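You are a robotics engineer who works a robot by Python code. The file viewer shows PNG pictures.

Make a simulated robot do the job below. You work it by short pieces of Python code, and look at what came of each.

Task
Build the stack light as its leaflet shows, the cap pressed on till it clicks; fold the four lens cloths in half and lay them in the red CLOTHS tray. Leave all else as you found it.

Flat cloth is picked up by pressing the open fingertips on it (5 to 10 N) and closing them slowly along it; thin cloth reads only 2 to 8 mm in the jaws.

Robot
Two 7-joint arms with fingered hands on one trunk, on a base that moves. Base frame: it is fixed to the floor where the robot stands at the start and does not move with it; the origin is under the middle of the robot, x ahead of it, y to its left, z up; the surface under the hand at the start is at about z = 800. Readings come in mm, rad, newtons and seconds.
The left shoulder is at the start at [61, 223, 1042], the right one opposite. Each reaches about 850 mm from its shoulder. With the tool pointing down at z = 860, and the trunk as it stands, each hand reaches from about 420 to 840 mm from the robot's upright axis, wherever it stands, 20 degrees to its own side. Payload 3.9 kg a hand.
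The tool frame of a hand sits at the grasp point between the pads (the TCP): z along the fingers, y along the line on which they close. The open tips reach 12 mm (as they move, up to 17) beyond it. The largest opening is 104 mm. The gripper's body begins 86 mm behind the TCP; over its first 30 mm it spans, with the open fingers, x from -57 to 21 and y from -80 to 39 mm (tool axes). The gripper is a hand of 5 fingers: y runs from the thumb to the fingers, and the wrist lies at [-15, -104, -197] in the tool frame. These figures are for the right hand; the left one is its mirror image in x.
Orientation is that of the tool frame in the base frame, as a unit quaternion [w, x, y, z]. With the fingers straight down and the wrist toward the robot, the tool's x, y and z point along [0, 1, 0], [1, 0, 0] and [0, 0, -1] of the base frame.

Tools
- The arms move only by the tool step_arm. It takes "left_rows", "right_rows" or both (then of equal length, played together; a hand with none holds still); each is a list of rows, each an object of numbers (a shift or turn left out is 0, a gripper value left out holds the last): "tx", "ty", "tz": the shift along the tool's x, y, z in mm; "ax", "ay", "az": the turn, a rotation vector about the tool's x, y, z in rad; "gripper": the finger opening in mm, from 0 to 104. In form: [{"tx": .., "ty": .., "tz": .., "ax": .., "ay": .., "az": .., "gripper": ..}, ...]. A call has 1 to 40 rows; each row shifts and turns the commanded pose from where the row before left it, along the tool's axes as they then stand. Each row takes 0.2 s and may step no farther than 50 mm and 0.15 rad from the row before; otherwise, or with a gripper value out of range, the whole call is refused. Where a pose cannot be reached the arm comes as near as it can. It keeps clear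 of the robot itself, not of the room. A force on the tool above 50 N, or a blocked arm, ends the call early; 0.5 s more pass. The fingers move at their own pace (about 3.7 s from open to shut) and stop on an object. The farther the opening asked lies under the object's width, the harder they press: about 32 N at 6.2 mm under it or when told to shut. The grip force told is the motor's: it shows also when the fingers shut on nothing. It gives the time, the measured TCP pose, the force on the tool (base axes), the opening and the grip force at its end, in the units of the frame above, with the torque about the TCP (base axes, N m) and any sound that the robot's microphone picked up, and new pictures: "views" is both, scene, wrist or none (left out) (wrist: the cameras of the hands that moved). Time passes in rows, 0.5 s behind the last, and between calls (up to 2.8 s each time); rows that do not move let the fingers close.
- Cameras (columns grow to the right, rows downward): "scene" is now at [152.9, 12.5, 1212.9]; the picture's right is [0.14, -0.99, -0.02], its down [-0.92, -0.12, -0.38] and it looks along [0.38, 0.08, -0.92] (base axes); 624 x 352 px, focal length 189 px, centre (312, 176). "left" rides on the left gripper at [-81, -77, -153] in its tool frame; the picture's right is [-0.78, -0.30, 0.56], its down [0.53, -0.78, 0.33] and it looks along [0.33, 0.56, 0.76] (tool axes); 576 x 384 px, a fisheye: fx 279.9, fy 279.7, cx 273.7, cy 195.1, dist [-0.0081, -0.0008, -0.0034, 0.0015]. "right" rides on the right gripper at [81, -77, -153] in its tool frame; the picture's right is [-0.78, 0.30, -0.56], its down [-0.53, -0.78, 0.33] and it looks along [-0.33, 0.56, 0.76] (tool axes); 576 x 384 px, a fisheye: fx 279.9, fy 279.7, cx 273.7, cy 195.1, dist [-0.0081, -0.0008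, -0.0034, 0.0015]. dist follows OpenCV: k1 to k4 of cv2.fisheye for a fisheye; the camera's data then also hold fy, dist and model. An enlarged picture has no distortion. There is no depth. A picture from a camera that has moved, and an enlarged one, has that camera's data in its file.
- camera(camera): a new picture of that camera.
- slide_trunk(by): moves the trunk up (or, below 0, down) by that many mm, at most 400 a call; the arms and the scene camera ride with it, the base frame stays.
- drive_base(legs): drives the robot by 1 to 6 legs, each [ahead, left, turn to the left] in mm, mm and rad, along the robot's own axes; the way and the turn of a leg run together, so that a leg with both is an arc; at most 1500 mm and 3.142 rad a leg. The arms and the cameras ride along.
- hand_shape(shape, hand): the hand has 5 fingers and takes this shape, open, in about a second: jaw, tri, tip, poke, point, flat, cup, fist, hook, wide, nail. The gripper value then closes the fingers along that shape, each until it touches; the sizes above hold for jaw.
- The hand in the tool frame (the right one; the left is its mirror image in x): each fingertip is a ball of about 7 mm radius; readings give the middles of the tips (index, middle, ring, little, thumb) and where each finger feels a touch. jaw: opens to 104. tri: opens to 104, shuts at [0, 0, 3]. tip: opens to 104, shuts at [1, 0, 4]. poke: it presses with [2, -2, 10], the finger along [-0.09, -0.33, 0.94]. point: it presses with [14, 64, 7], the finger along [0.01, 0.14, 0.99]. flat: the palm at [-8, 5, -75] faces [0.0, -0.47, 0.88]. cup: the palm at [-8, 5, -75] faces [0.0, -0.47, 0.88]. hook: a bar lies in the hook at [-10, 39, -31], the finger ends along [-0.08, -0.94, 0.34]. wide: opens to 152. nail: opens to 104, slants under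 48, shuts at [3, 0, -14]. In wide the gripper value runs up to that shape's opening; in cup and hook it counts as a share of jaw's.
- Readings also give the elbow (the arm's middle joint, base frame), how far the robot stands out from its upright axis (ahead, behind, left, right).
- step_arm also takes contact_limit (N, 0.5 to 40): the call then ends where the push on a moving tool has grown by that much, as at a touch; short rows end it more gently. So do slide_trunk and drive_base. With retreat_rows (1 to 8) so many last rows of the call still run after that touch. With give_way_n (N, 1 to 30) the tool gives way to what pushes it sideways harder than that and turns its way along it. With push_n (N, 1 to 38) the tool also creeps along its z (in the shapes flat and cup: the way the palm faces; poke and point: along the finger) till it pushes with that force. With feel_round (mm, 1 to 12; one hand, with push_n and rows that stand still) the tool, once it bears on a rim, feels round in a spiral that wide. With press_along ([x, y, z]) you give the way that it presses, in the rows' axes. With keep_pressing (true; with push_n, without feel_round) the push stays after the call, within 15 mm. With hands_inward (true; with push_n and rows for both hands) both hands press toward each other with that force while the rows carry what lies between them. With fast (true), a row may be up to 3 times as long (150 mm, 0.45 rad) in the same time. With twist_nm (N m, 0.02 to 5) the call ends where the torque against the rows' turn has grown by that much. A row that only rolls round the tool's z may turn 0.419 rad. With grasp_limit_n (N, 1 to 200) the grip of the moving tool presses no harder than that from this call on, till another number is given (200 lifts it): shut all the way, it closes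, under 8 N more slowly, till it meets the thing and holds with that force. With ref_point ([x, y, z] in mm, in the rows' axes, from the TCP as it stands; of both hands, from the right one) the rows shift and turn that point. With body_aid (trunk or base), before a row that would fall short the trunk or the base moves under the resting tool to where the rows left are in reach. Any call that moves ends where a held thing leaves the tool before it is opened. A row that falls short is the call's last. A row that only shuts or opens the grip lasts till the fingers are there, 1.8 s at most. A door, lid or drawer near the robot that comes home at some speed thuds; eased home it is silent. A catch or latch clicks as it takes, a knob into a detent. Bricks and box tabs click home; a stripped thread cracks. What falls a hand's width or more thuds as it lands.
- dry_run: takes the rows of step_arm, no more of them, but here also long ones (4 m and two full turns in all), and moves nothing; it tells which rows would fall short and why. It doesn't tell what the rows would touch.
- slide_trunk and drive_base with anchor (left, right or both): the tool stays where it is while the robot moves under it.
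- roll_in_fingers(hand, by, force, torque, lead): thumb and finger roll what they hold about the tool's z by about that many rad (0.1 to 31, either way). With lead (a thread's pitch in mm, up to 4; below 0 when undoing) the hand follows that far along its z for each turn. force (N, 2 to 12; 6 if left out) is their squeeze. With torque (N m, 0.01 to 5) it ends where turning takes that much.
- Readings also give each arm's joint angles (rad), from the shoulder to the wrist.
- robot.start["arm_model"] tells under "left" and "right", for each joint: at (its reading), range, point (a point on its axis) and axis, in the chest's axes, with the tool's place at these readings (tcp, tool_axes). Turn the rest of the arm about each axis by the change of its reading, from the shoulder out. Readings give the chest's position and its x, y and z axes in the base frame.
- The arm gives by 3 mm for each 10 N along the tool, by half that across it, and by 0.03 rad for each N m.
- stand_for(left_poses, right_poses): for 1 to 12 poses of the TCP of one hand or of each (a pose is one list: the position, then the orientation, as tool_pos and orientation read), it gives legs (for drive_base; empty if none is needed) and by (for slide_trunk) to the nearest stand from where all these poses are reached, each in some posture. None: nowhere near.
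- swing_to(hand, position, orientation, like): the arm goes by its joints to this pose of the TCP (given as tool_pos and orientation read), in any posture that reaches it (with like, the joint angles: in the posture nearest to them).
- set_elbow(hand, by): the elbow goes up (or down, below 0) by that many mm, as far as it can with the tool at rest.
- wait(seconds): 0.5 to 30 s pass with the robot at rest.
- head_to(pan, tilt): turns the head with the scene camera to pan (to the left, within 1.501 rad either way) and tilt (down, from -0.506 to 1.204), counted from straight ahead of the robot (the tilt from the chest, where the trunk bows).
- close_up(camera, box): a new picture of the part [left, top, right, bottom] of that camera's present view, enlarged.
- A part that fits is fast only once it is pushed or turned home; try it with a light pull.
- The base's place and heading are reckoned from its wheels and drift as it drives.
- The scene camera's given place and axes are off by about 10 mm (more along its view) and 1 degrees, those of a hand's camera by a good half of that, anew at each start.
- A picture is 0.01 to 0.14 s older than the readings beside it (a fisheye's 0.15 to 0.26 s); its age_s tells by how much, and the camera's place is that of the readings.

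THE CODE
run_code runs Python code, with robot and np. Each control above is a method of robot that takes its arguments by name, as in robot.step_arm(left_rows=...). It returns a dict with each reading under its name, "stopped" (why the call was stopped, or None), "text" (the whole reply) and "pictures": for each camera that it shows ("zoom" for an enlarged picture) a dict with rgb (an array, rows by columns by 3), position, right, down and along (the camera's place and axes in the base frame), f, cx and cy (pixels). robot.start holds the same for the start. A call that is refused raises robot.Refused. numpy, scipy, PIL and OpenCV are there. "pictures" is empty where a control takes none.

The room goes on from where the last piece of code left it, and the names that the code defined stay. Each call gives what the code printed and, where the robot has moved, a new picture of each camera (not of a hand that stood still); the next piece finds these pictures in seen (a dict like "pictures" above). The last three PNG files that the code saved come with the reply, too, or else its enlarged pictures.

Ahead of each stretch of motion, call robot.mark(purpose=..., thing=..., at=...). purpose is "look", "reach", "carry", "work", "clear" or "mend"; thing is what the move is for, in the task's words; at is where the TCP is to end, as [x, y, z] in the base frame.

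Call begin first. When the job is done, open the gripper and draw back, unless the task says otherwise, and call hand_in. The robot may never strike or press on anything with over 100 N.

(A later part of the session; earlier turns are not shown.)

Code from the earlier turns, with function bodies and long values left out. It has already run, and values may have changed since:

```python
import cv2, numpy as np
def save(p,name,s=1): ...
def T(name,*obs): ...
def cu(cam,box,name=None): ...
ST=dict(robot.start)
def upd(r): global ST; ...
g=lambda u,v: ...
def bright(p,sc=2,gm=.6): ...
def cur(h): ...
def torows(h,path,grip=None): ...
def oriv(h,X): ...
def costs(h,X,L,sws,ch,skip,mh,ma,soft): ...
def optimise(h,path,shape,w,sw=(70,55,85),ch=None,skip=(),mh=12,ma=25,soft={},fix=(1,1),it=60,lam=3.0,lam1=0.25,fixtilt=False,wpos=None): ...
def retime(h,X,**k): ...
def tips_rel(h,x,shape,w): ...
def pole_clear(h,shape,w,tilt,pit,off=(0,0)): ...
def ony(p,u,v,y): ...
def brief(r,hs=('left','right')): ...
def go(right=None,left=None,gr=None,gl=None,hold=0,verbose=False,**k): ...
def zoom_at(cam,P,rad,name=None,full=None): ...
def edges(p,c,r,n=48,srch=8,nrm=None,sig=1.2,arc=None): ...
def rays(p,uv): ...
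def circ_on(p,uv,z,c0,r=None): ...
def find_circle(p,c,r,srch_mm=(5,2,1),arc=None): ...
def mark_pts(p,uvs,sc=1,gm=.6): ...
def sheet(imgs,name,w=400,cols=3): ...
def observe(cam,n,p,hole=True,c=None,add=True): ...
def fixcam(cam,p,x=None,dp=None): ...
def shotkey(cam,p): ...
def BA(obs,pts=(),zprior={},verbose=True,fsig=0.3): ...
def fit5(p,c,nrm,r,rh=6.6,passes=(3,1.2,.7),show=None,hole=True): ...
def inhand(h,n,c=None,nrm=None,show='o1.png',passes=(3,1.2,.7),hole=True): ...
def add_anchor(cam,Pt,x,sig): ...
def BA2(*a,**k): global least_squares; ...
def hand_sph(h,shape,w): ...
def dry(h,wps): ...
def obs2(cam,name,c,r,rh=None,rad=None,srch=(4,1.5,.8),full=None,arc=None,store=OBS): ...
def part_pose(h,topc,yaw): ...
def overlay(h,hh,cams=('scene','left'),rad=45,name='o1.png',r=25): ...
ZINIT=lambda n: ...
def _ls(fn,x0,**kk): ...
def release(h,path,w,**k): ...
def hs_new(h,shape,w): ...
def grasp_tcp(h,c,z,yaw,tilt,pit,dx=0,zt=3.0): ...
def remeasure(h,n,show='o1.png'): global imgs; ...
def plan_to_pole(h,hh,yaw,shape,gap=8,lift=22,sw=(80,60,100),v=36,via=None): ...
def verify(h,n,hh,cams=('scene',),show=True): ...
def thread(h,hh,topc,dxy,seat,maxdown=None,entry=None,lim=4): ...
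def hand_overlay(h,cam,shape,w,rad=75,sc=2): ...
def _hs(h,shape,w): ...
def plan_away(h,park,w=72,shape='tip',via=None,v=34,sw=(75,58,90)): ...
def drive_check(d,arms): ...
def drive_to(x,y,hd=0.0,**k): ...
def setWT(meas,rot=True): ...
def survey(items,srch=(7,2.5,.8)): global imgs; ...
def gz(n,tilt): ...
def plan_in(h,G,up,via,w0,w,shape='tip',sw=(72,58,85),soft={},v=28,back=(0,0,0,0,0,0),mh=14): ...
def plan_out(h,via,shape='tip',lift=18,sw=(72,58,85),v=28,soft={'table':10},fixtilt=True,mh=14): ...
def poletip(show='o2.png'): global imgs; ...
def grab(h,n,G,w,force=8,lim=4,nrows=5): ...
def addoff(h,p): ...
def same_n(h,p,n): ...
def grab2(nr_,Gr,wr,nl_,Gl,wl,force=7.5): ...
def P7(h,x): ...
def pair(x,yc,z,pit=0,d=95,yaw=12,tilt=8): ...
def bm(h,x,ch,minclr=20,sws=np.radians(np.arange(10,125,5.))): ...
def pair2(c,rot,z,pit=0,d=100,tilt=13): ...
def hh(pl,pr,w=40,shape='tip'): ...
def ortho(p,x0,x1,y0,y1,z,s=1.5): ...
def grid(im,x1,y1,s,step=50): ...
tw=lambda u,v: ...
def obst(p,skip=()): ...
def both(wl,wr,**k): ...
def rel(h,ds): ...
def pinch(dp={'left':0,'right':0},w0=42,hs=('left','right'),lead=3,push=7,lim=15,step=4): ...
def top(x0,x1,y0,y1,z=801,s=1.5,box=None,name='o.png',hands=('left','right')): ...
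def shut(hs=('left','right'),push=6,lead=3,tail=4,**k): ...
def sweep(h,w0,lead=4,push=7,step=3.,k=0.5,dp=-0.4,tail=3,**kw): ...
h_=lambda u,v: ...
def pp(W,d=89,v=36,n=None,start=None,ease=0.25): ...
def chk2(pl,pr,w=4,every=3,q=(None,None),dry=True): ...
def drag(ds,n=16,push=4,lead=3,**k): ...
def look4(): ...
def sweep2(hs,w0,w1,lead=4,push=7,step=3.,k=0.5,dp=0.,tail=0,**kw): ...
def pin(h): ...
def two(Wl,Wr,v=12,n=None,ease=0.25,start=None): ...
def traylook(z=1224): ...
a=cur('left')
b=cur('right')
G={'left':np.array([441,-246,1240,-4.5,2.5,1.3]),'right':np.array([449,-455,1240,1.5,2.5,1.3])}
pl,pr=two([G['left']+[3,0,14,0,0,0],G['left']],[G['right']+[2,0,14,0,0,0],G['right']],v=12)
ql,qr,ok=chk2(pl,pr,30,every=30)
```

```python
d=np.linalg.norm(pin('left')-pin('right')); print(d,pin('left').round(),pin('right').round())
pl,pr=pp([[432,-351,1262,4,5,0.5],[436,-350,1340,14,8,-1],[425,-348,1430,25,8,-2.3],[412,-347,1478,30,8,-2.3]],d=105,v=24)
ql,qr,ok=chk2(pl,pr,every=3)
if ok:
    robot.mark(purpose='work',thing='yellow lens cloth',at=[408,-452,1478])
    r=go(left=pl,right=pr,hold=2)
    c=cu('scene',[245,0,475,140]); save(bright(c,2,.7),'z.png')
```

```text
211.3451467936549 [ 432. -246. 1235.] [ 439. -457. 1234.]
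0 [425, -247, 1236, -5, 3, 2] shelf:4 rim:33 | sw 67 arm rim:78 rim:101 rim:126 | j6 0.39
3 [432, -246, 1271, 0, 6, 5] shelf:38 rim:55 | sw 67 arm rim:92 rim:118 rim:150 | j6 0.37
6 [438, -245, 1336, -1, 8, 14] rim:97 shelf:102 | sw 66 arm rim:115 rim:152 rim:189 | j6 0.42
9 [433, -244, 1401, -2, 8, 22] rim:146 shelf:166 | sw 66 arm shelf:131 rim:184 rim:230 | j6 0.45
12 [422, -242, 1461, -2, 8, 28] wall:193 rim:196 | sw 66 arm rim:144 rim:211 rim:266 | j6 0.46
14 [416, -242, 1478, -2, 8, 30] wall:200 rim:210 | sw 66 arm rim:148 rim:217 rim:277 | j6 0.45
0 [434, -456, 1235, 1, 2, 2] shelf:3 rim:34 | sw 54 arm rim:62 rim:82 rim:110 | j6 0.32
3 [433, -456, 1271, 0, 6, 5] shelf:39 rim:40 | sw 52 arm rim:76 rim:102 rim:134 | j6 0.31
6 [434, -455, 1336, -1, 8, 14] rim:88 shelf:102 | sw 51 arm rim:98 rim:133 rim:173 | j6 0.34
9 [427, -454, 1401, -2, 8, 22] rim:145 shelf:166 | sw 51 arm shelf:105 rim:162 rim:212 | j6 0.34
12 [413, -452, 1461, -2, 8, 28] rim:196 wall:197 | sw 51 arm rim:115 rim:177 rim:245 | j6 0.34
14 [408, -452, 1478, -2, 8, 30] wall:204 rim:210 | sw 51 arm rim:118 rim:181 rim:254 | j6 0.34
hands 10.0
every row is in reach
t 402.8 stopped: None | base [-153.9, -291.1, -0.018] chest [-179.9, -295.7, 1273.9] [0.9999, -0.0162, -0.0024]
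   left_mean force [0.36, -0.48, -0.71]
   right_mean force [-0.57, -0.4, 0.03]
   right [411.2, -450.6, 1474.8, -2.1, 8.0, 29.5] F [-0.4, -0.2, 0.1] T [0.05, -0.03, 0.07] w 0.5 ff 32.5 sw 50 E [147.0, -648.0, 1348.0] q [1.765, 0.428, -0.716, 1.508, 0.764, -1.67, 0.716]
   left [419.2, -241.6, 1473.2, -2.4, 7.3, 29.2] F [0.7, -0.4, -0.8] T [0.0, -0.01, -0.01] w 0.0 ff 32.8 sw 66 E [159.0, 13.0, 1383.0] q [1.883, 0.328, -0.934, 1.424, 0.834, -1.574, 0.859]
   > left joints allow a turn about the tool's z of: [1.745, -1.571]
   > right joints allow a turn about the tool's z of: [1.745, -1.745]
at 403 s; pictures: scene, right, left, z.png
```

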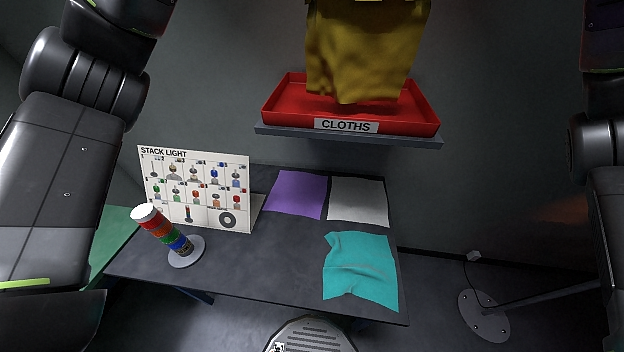

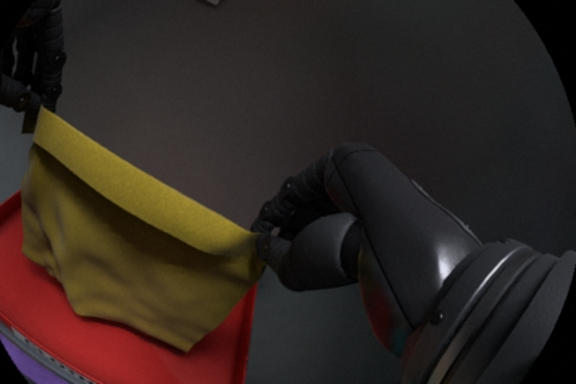

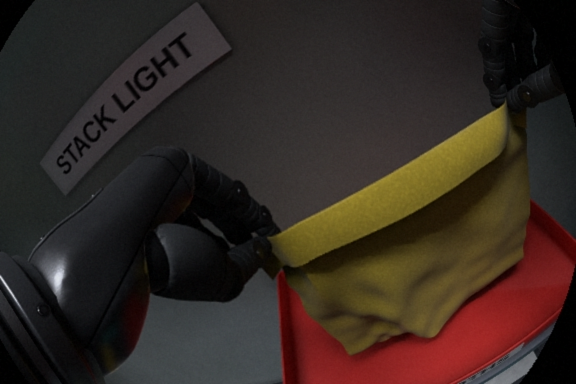

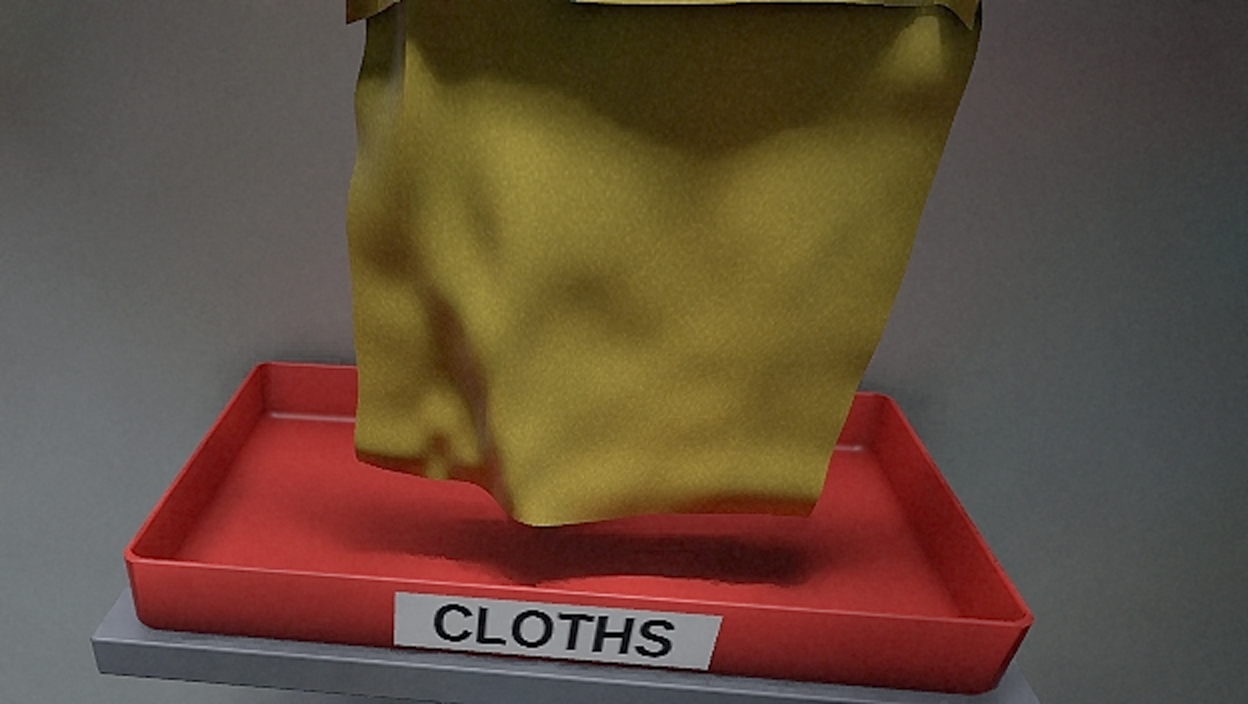

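```python
cf=fixcam('scene',c); L=fixcam('left',robot.camera(camera='left')['pictures']['left']); Rr=fixcam('right',robot.camera(camera='right')['pictures']['right'])
print(pin('left').round(),pin('right').round())
T('BL',(L,(351,355)),(Rr,(22,254)),(cf,g(356,460))); T('BR',(L,(523,258)),(Rr,(187,353)),(cf,g(813,516))); T('Bmid',(L,(432,339)),(Rr,(80,315)),(cf,g(530,525)))
T('hemL',(Rr,(23,132)),(cf,g(347,22)))
a=fixcam('left',cu('left',[270,100,540,370])); b=fixcam('right',cu('right',[10,100,280,370])); save(np.hstack([bright(a,1.25,.45),bright(b,1.25,.45)]),'z.png')
```

```text
[ 425. -241. 1474.] [ 416. -451. 1475.]
BL [ 421. -233. 1284.] [0.9 1.3 1.2]
BR [ 419. -464. 1267.] [2.  1.1 1. ]
Bmid [ 406. -324. 1260.] [3.  3.7 1.5]
hemL [ 422. -233. 1447.] [0.2 0.2]
at 405 s; pictures: z.png
```

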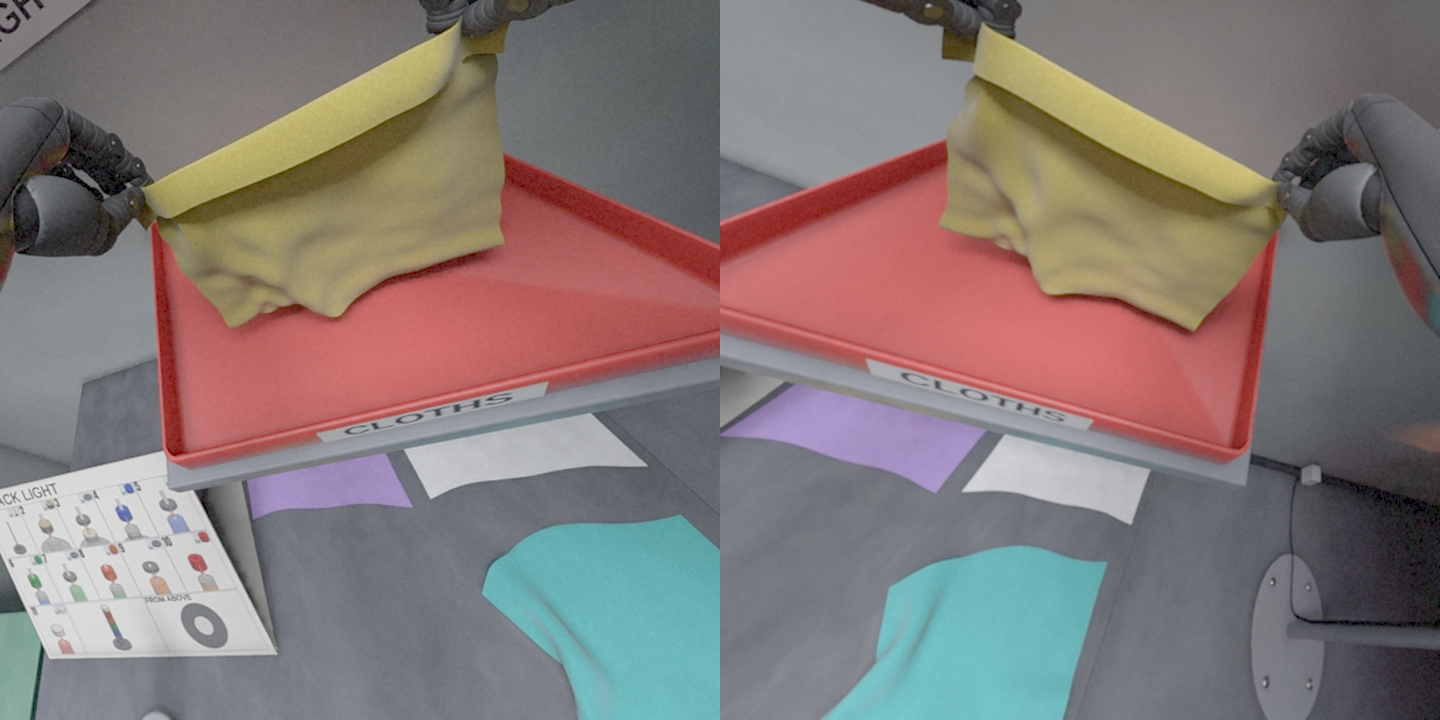

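```python
pl,pr=pp([[382,-345,1455,27,8,-2.3],[378,-345,1432,24,8,-2.3],[410,-346,1390,22,8,-2.3],[470,-348,1352,24,8,-2.3],[535,-351,1332,26,8,-2.3]],d=105,v=16)
ql,qr,ok=chk2(pl,pr,every=4)
if ok:
    robot.mark(purpose='work',thing='yellow lens cloth',at=[531,-456,1332])
    r=go(left=pl,right=pr); ps=traylook()
```

```text
0 [419, -242, 1473, -2, 7, 29] wall:197 rim:207 | sw 66 arm rim:144 rim:212 rim:272 | j6 0.44
4 [391, -240, 1462, -2, 8, 28] rim:189 wall:223 | sw 66 arm rim:143 rim:216 rim:279 | j6 0.36
8 [390, -240, 1413, -2, 8, 23] rim:142 shelf:178 | sw 66 arm shelf:132 rim:203 rim:254 | j6 0.34
12 [435, -242, 1374, -2, 8, 22] rim:123 shelf:139 | sw 65 arm shelf:124 rim:168 rim:208 | j6 0.46
16 [486, -244, 1347, -2, 8, 24] rim:110 shelf:112 | sw 65 arm rim:100 rim:133 rim:167 | j6 0.62
20 [531, -246, 1334, -2, 8, 26] wall:82 shelf:98 | sw 64 arm rim:83 rim:109 rim:139 | j2 0.69
22 [539, -246, 1332, -2, 8, 26] wall:74 shelf:97 | sw 64 arm rim:80 rim:105 rim:135 | j2 0.68
0 [411, -451, 1475, -2, 8, 30] wall:200 rim:208 | sw 51 arm rim:115 rim:177 rim:250 | j6 0.34
4 [383, -450, 1462, -2, 8, 28] rim:190 wall:227 | sw 51 arm rim:114 shelf:181 rim:258 | j6 0.26
8 [382, -450, 1413, -2, 8, 23] rim:142 shelf:178 | sw 51 arm shelf:104 shelf:171 rim:236 | j6 0.23
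12 [426, -452, 1374, -2, 8, 22] rim:122 shelf:139 | sw 52 arm shelf:101 rim:148 rim:195 | j6 0.36
16 [477, -453, 1347, -2, 8, 24] rim:100 shelf:112 | sw 52 arm rim:86 rim:118 rim:154 | j6 0.53
20 [522, -455, 1334, -2, 8, 26] wall:86 rim:89 | sw 51 arm rim:69 rim:94 rim:127 | j6 0.68
22 [531, -456, 1332, -2, 8, 26] wall:77 rim:88 | sw 51 arm rim:66 rim:90 rim:122 | j6 0.70
hands 29.0
every row is in reach
t 409.5 stopped: None | base [-153.9, -291.1, -0.018] chest [-178.8, -295.7, 1273.4] [0.9999, -0.0162, -0.0033]
   right [530.0, -456.1, 1331.1, -2.4, 7.8, 25.6] F [-0.9, -0.1, -0.3] T [0.07, -0.13, 0.05] w 0.2 ff 32.3 sw 51 E [161.0, -635.0, 1272.0] q [1.52, 0.391, -0.798, 1.288, 0.648, -1.323, 0.649]
   left [539.8, -247.0, 1331.9, -2.1, 8.4, 26.0] F [0.8, -1.0, -0.3] T [0.07, 0.06, 0.06] w 0.0 ff 31.4 sw 64 E [180.0, -5.0, 1308.0] q [1.646, 0.276, -1.031, 1.18, 0.723, -1.22, 0.799]
   > left joints allow a turn about the tool's z of: [1.222, -1.222]
   > right joints allow a turn about the tool's z of: [1.396, -1.396]
at 410 s; pictures: scene, right, left, z.png, o.png
```

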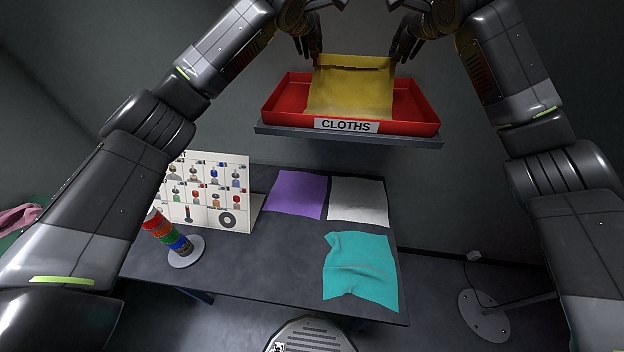

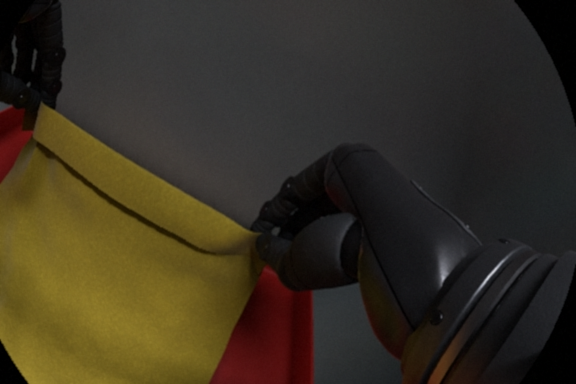

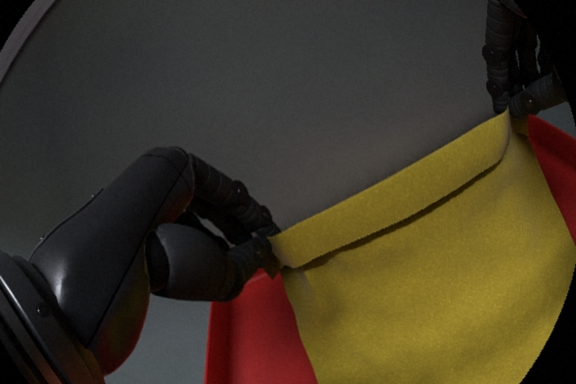

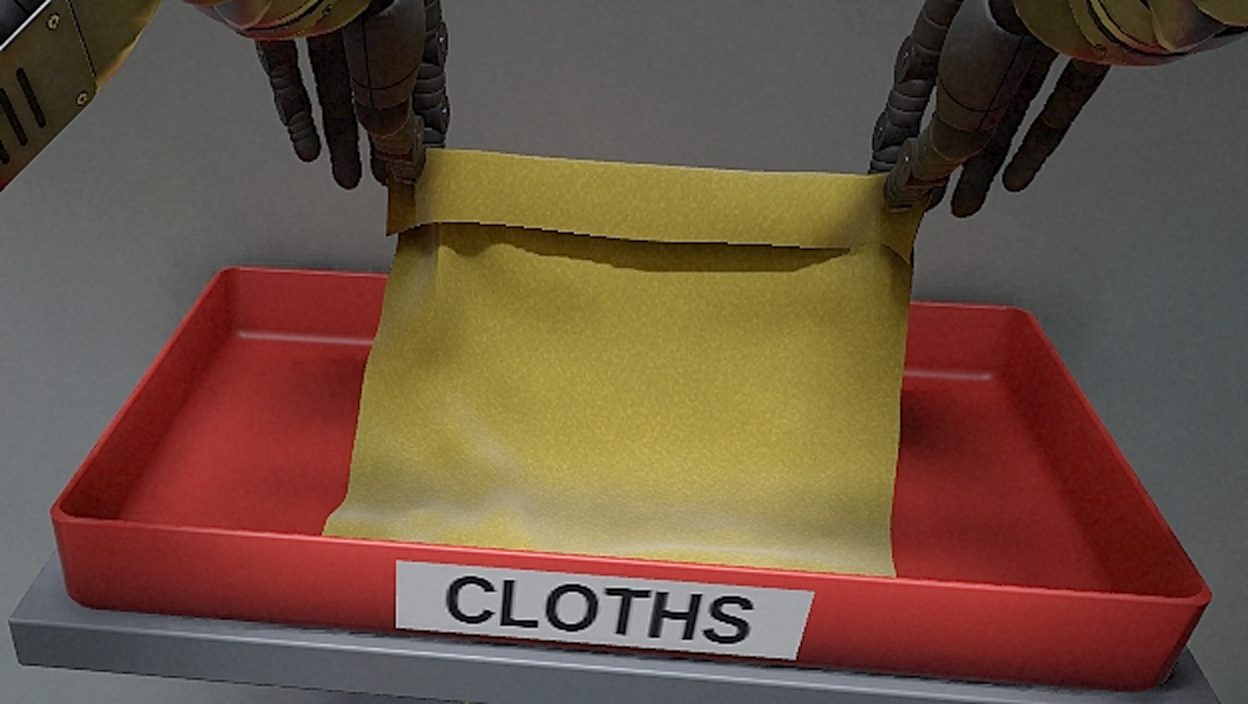

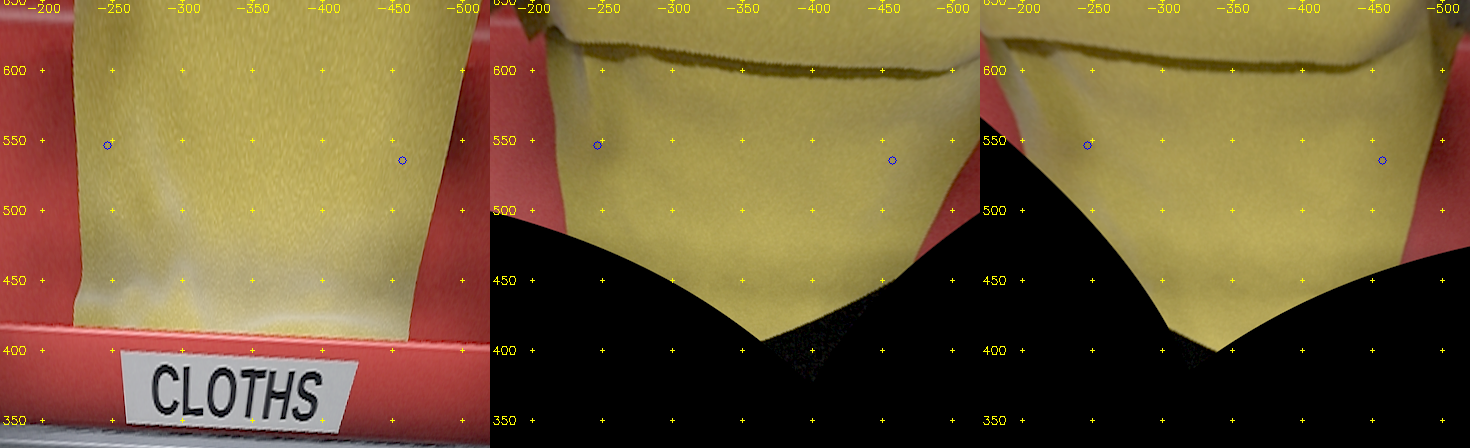

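```python
pl,pr=pp([[508,-350,1320,22,8,-2.3],[470,-348,1312,14,8,-2.3],[440,-347,1298,8,8,-2.3]],d=105,v=14)
ql,qr,ok=chk2(pl,pr,every=4)
if ok:
    robot.mark(purpose='work',thing='yellow lens cloth',at=[400,-450,1240])
    r=go(left=pl,right=pr); ps=traylook()
```

```text
0 [540, -247, 1332, -2, 8, 26] wall:73 shelf:97 | sw 64 arm rim:79 rim:105 rim:134 | j2 0.68
4 [504, -245, 1318, -2, 8, 21] shelf:83 rim:87 | sw 64 arm rim:85 rim:113 rim:143 | j6 0.66
8 [456, -242, 1304, -2, 8, 10] shelf:71 rim:76 | sw 64 arm rim:95 rim:127 rim:160 | j6 0.46
10 [444, -242, 1298, -2, 8, 8] shelf:65 rim:71 | sw 64 arm rim:96 rim:127 rim:160 | j6 0.42
0 [530, -456, 1331, -2, 8, 26] wall:78 rim:87 | sw 51 arm rim:65 rim:89 rim:122 | j6 0.69
4 [496, -455, 1318, -2, 8, 21] rim:75 shelf:83 | sw 51 arm rim:71 rim:97 rim:131 | j6 0.56
8 [447, -452, 1304, -2, 8, 10] rim:63 shelf:71 | sw 51 arm rim:81 rim:111 rim:147 | j6 0.35
10 [436, -452, 1298, -2, 8, 8] rim:58 shelf:65 | sw 51 arm rim:82 rim:112 rim:148 | j6 0.30
hands 30.0
every row is in reach
t 413.1 stopped: None | base [-153.9, -291.1, -0.018] chest [-179.5, -295.8, 1275.0] [0.9999, -0.0162, -0.0027]
   right [435.7, -452.5, 1297.4, -2.3, 8.1, 8.2] F [-0.3, 0.3, -0.2] T [0.1, -0.08, 0.06] w 0.5 ff 32.0 sw 50 E [153.0, -652.0, 1266.0] q [1.492, 0.445, -0.749, 1.496, 0.838, -1.707, 0.747]
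   left [444.2, -242.0, 1297.8, -2.2, 7.9, 8.5] F [0.6, -0.9, -1.2] T [-0.04, -0.03, -0.03] w 0.0 ff 31.9 sw 64 E [175.0, 17.0, 1306.0] q [1.634, 0.346, -0.997, 1.405, 0.934, -1.585, 0.887]
   > left joints allow a turn about the tool's z of: [1.745, -1.571]
   > right joints allow a turn about the tool's z of: [1.745, -1.745]
at 413 s; pictures: scene, right, left, z.png, o.png
```

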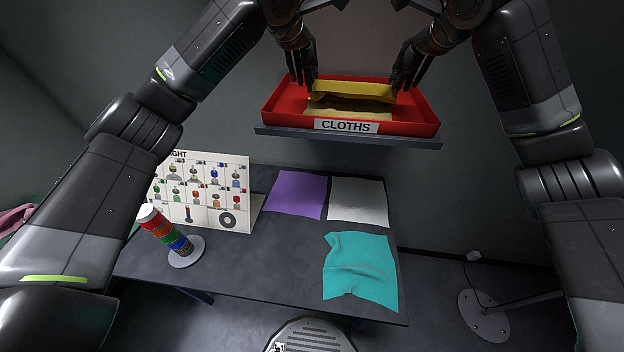

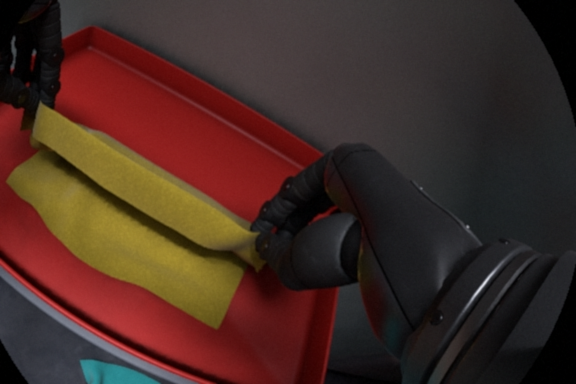

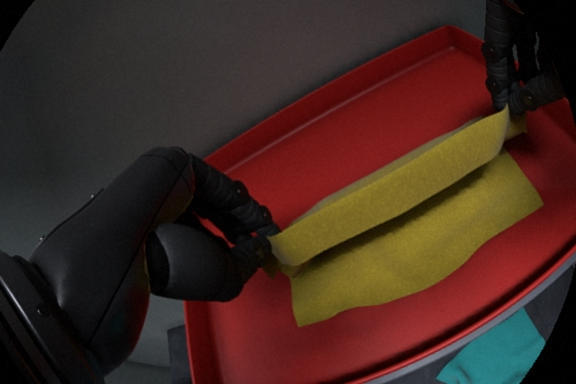

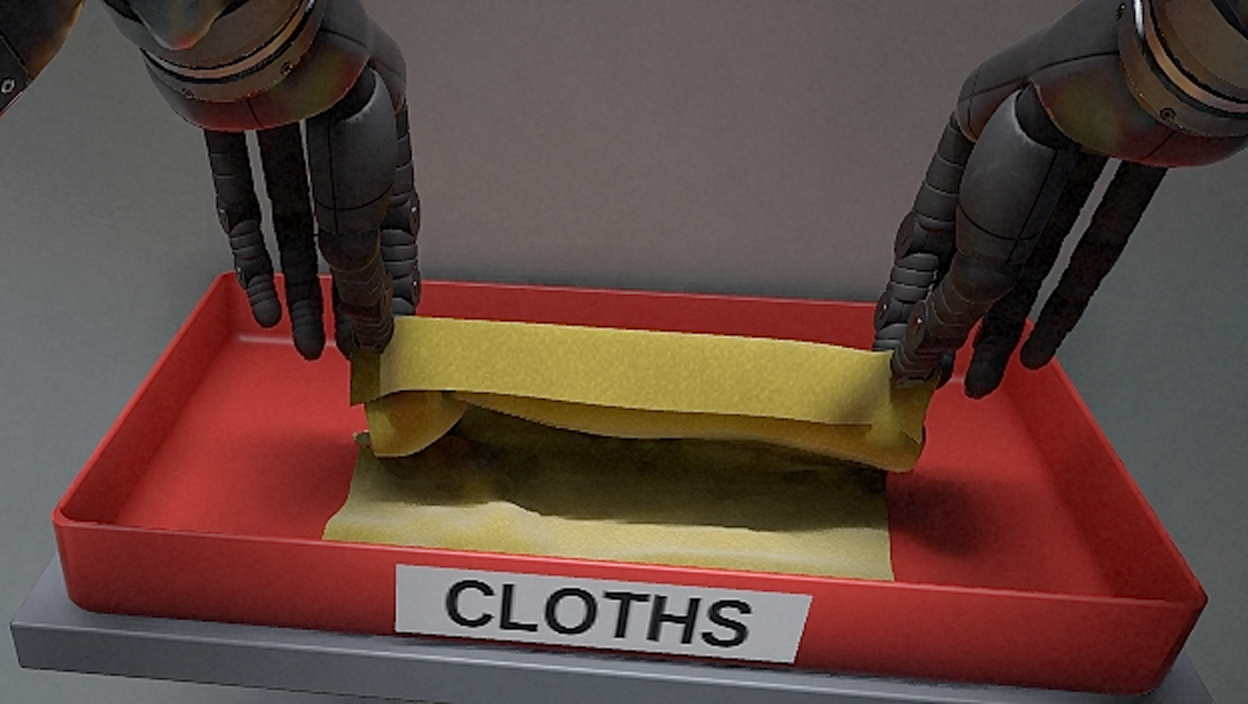

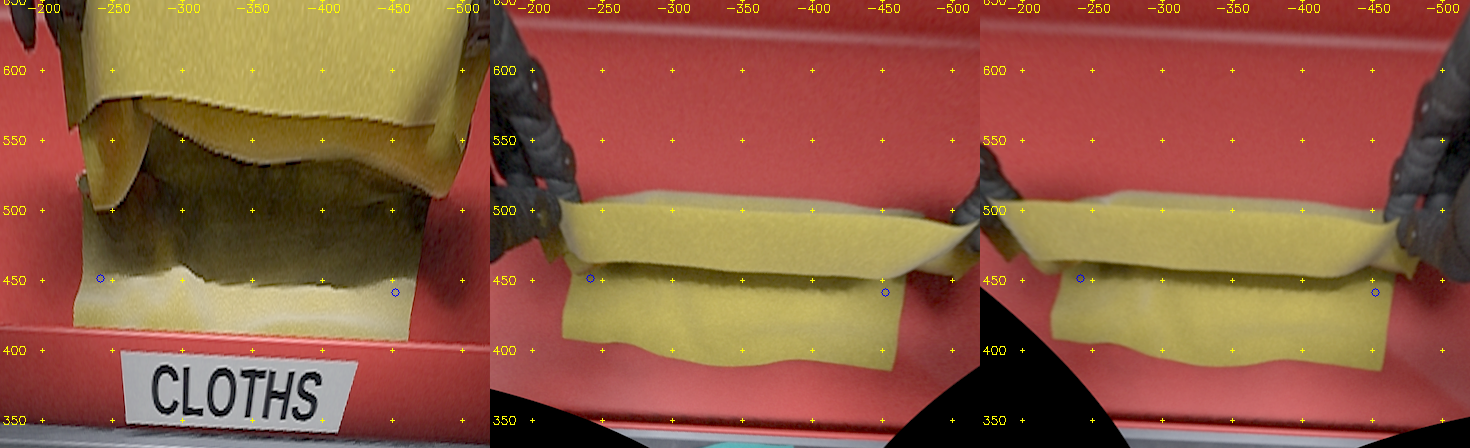

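```python
Wl=[[424,-238,1277,-3.5,8,4],[412,-235,1257,-4,8,0],[423,-235,1241,-4,7,0]]
Wr=[[411,-448,1277,-3.5,8,4],[396,-444.5,1257,-4,8,0],[407,-444.5,1241,-4,7,0]]
pl,pr=two(Wl,Wr,v=9); print(np.linalg.norm(pl[:,:3]-pr[:,:3],axis=1).round()); ql,qr,ok=chk2(pl,pr,every=3)
if ok:
    r=go(left=pl,right=pr); ps=traylook(); look4()
```

```text
[211. 211. 211. 211. 210. 210. 210. 210. 210. 210. 210. 210. 210.]
0 [444, -242, 1298, -2, 8, 9] shelf:65 rim:71 | sw 64 arm rim:96 rim:128 rim:161 | j6 0.43
3 [434, -240, 1289, -3, 8, 7] shelf:56 rim:65 | sw 64 arm rim:96 rim:126 rim:159 | j6 0.41
6 [420, -237, 1272, -4, 8, 3] shelf:39 rim:46 | sw 63 arm rim:93 rim:123 rim:152 | j6 0.37
9 [413, -235, 1253, -4, 8, 0] shelf:19 rim:32 | sw 63 arm rim:86 rim:113 rim:140 | j6 0.35
12 [423, -235, 1241, -4, 7, 0] shelf:7 rim:35 | sw 64 arm rim:77 rim:102 rim:128 | j6 0.38
0 [436, -452, 1297, -2, 8, 8] rim:57 shelf:64 | sw 50 arm rim:82 rim:111 rim:147 | j6 0.31
3 [424, -450, 1289, -3, 8, 6] rim:52 shelf:56 | sw 51 arm rim:83 rim:111 rim:146 | j6 0.26
6 [406, -447, 1272, -4, 8, 3] shelf:39 rim:41 | sw 51 arm rim:83 rim:108 rim:142 | j6 0.21
9 [397, -444, 1253, -4, 8, 0] shelf:19 rim:25 | sw 51 arm rim:79 rim:101 rim:132 | j6 0.18
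12 [407, -444, 1241, -4, 7, 0] shelf:7 rim:29 | sw 52 arm rim:71 rim:91 rim:121 | j6 0.21
hands 25.0
every row is in reach
t 416.1 stopped: None | base [-153.9, -291.1, -0.018] chest [-179.6, -295.6, 1274.0] [0.9999, -0.0162, -0.0027]
   right [406.5, -443.8, 1241.4, -4.1, 7.0, -0.1] F [-0.7, 0.0, 0.1] T [0.08, -0.13, 0.03] w 0.5 ff 31.5 sw 53 E [150.0, -656.0, 1244.0] q [1.421, 0.461, -0.791, 1.573, 0.888, -1.794, 0.852]
   left [422.9, -235.0, 1241.3, -4.1, 7.2, -0.3] F [0.3, -0.7, -0.9] T [-0.01, -0.01, -0.01] w 0.0 ff 31.9 sw 64 E [173.0, 28.0, 1282.0] q [1.56, 0.38, -1.014, 1.443, 1.023, -1.627, 0.88]
   > left joints allow a turn about the tool's z of: [1.745, -1.571]
   > right joints allow a turn about the tool's z of: [1.745, -2.094]
at 416 s; pictures: scene, right, left, o.png, z.png
```

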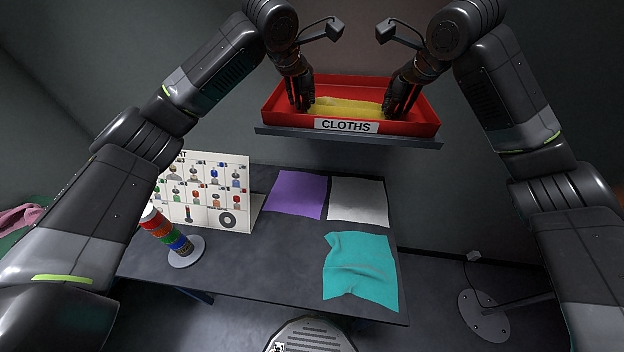

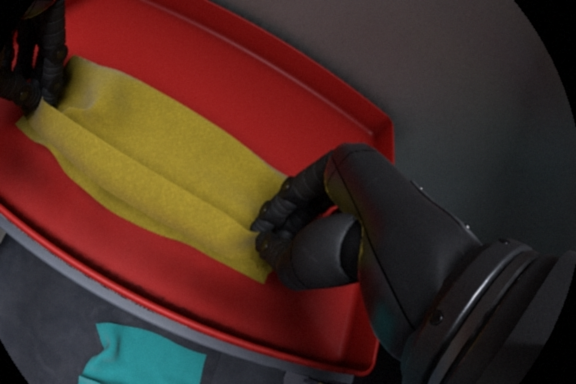

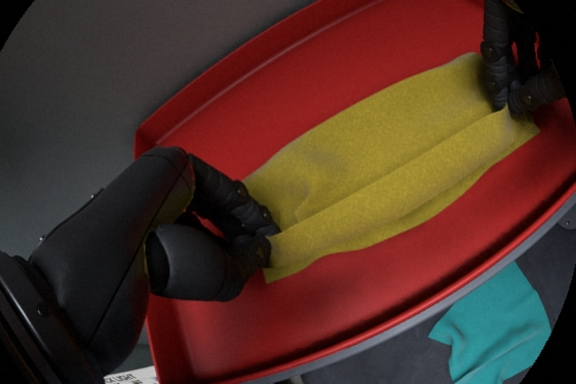

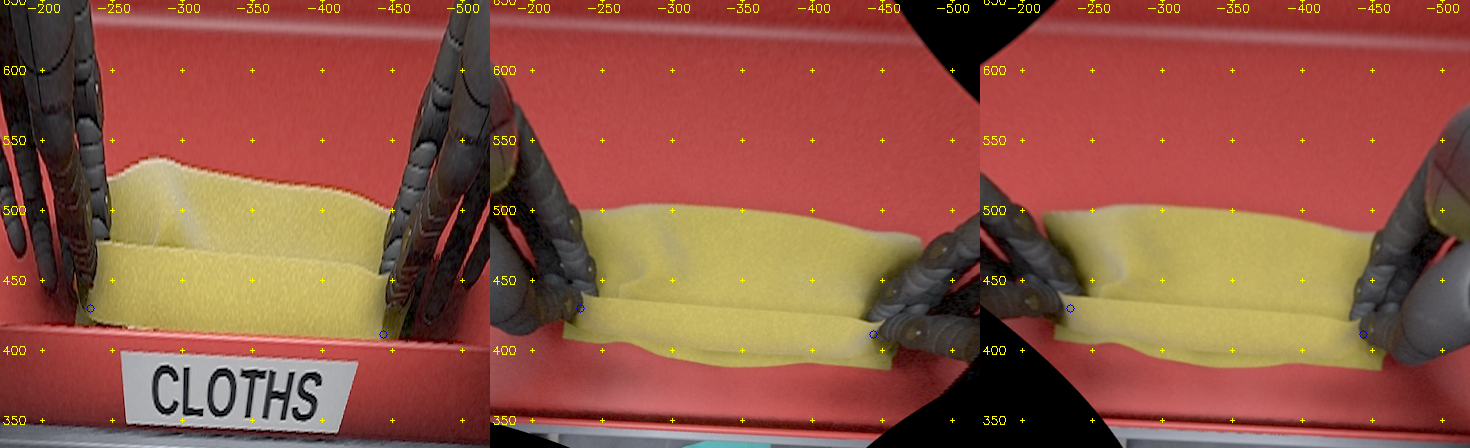

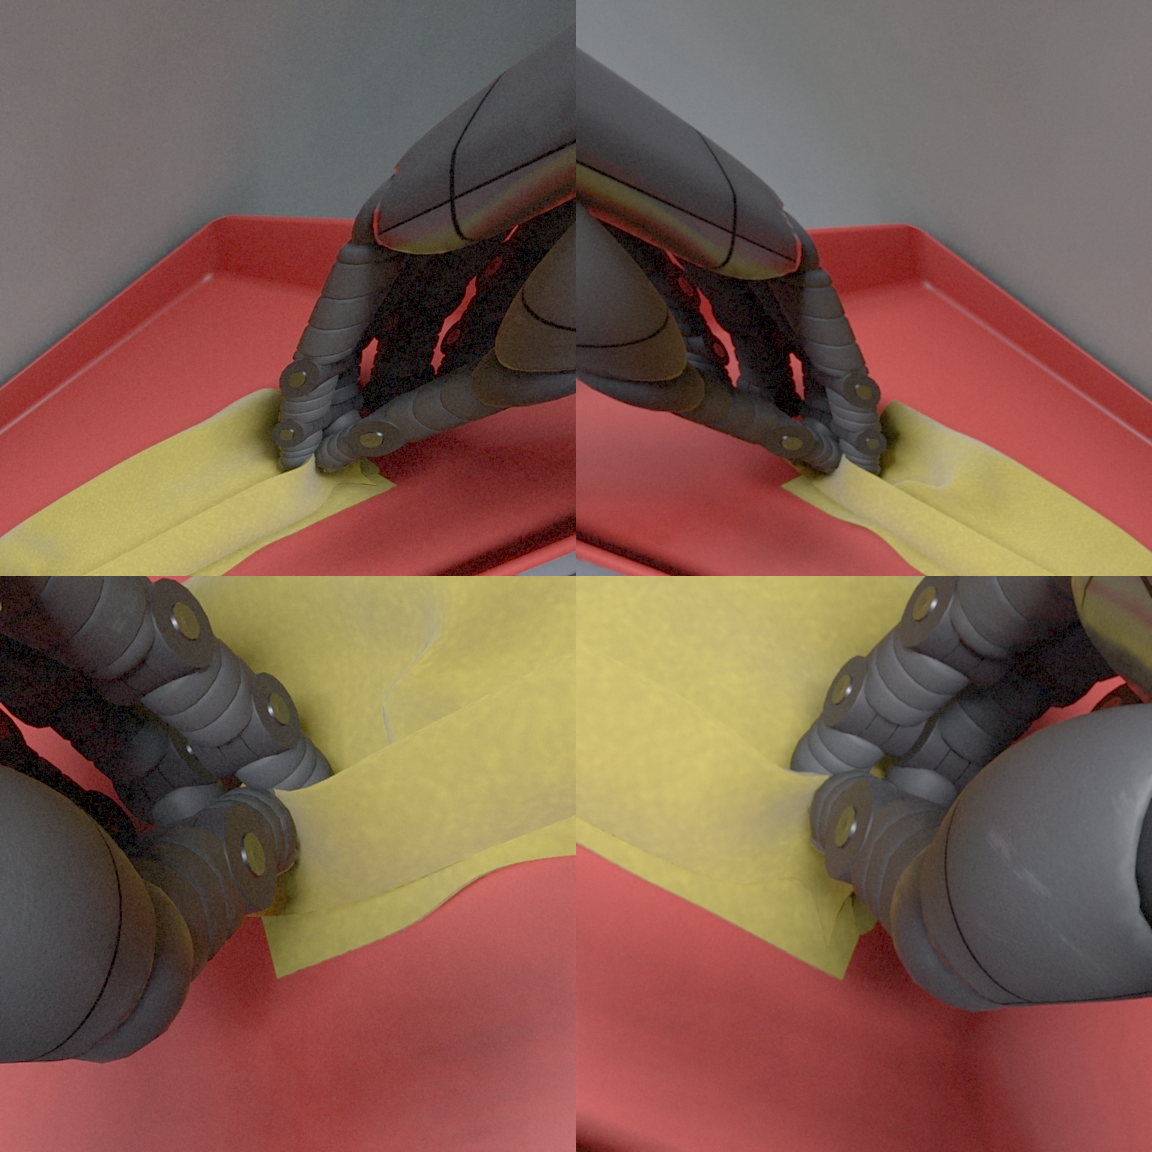

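```python
robot.mark(purpose='clear',thing='yellow lens cloth',at=[385,-444,1300])
ds=[[0,0,-2.5,0,-2,0],[-1,0,-2.5,0,-3,0.5],[-3,0,-2.5,0,-3,1],[-5,0,-2.5,0,-3,1],[-7,0,-2.5,0,-3,1],[-9,0,-2.5,0,-3,1],[-10,0,-2,0,-3,1],[-10,0,6,0,-3,1],[-10,0,22,0,-2,3],[-10,0,42,0,0,6],[-10,0,54,0,1,9]]
gs=[None,6,10,14,18,22,22,22,22,22,22]
r=go(left=rel('left',ds),right=rel('right',ds),gl=gs,gr=gs); ps=traylook()
a=fixcam('left',cu('left',[230,90,520,380])); b=fixcam('right',cu('right',[10,90,300,380])); save(np.hstack([bright(a,1.25,.5),bright(b,1.25,.5)]),'z2.png')
```

```text
t 418.8 stopped: None | base [-153.9, -291.1, -0.018] chest [-180.0, -295.5, 1274.0] [0.9999, -0.0162, -0.0024]
   right [396.5, -444.1, 1295.4, -3.9, 7.7, 8.8] F [-1.0, -0.3, -0.7] T [0.08, -0.19, 0.01] w 21.6 ff 0.1 sw 52 E [148.0, -663.0, 1260.0] q [1.475, 0.48, -0.752, 1.672, 0.848, -1.799, 0.873]
   left [412.7, -235.1, 1295.8, -4.2, 7.9, 8.8] F [0.2, 0.0, -0.7] T [-0.03, -0.03, -0.01] w 20.7 ff 0.0 sw 64 E [169.0, 38.0, 1297.0] q [1.609, 0.41, -0.97, 1.559, 0.967, -1.628, 0.923]
   > left joints allow a turn about the tool's z of: [1.92, -1.745]
   > right joints allow a turn about the tool's z of: [2.094, -2.094]
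at 419 s; pictures: scene, right, left, z.png, o.png, z2.png
```

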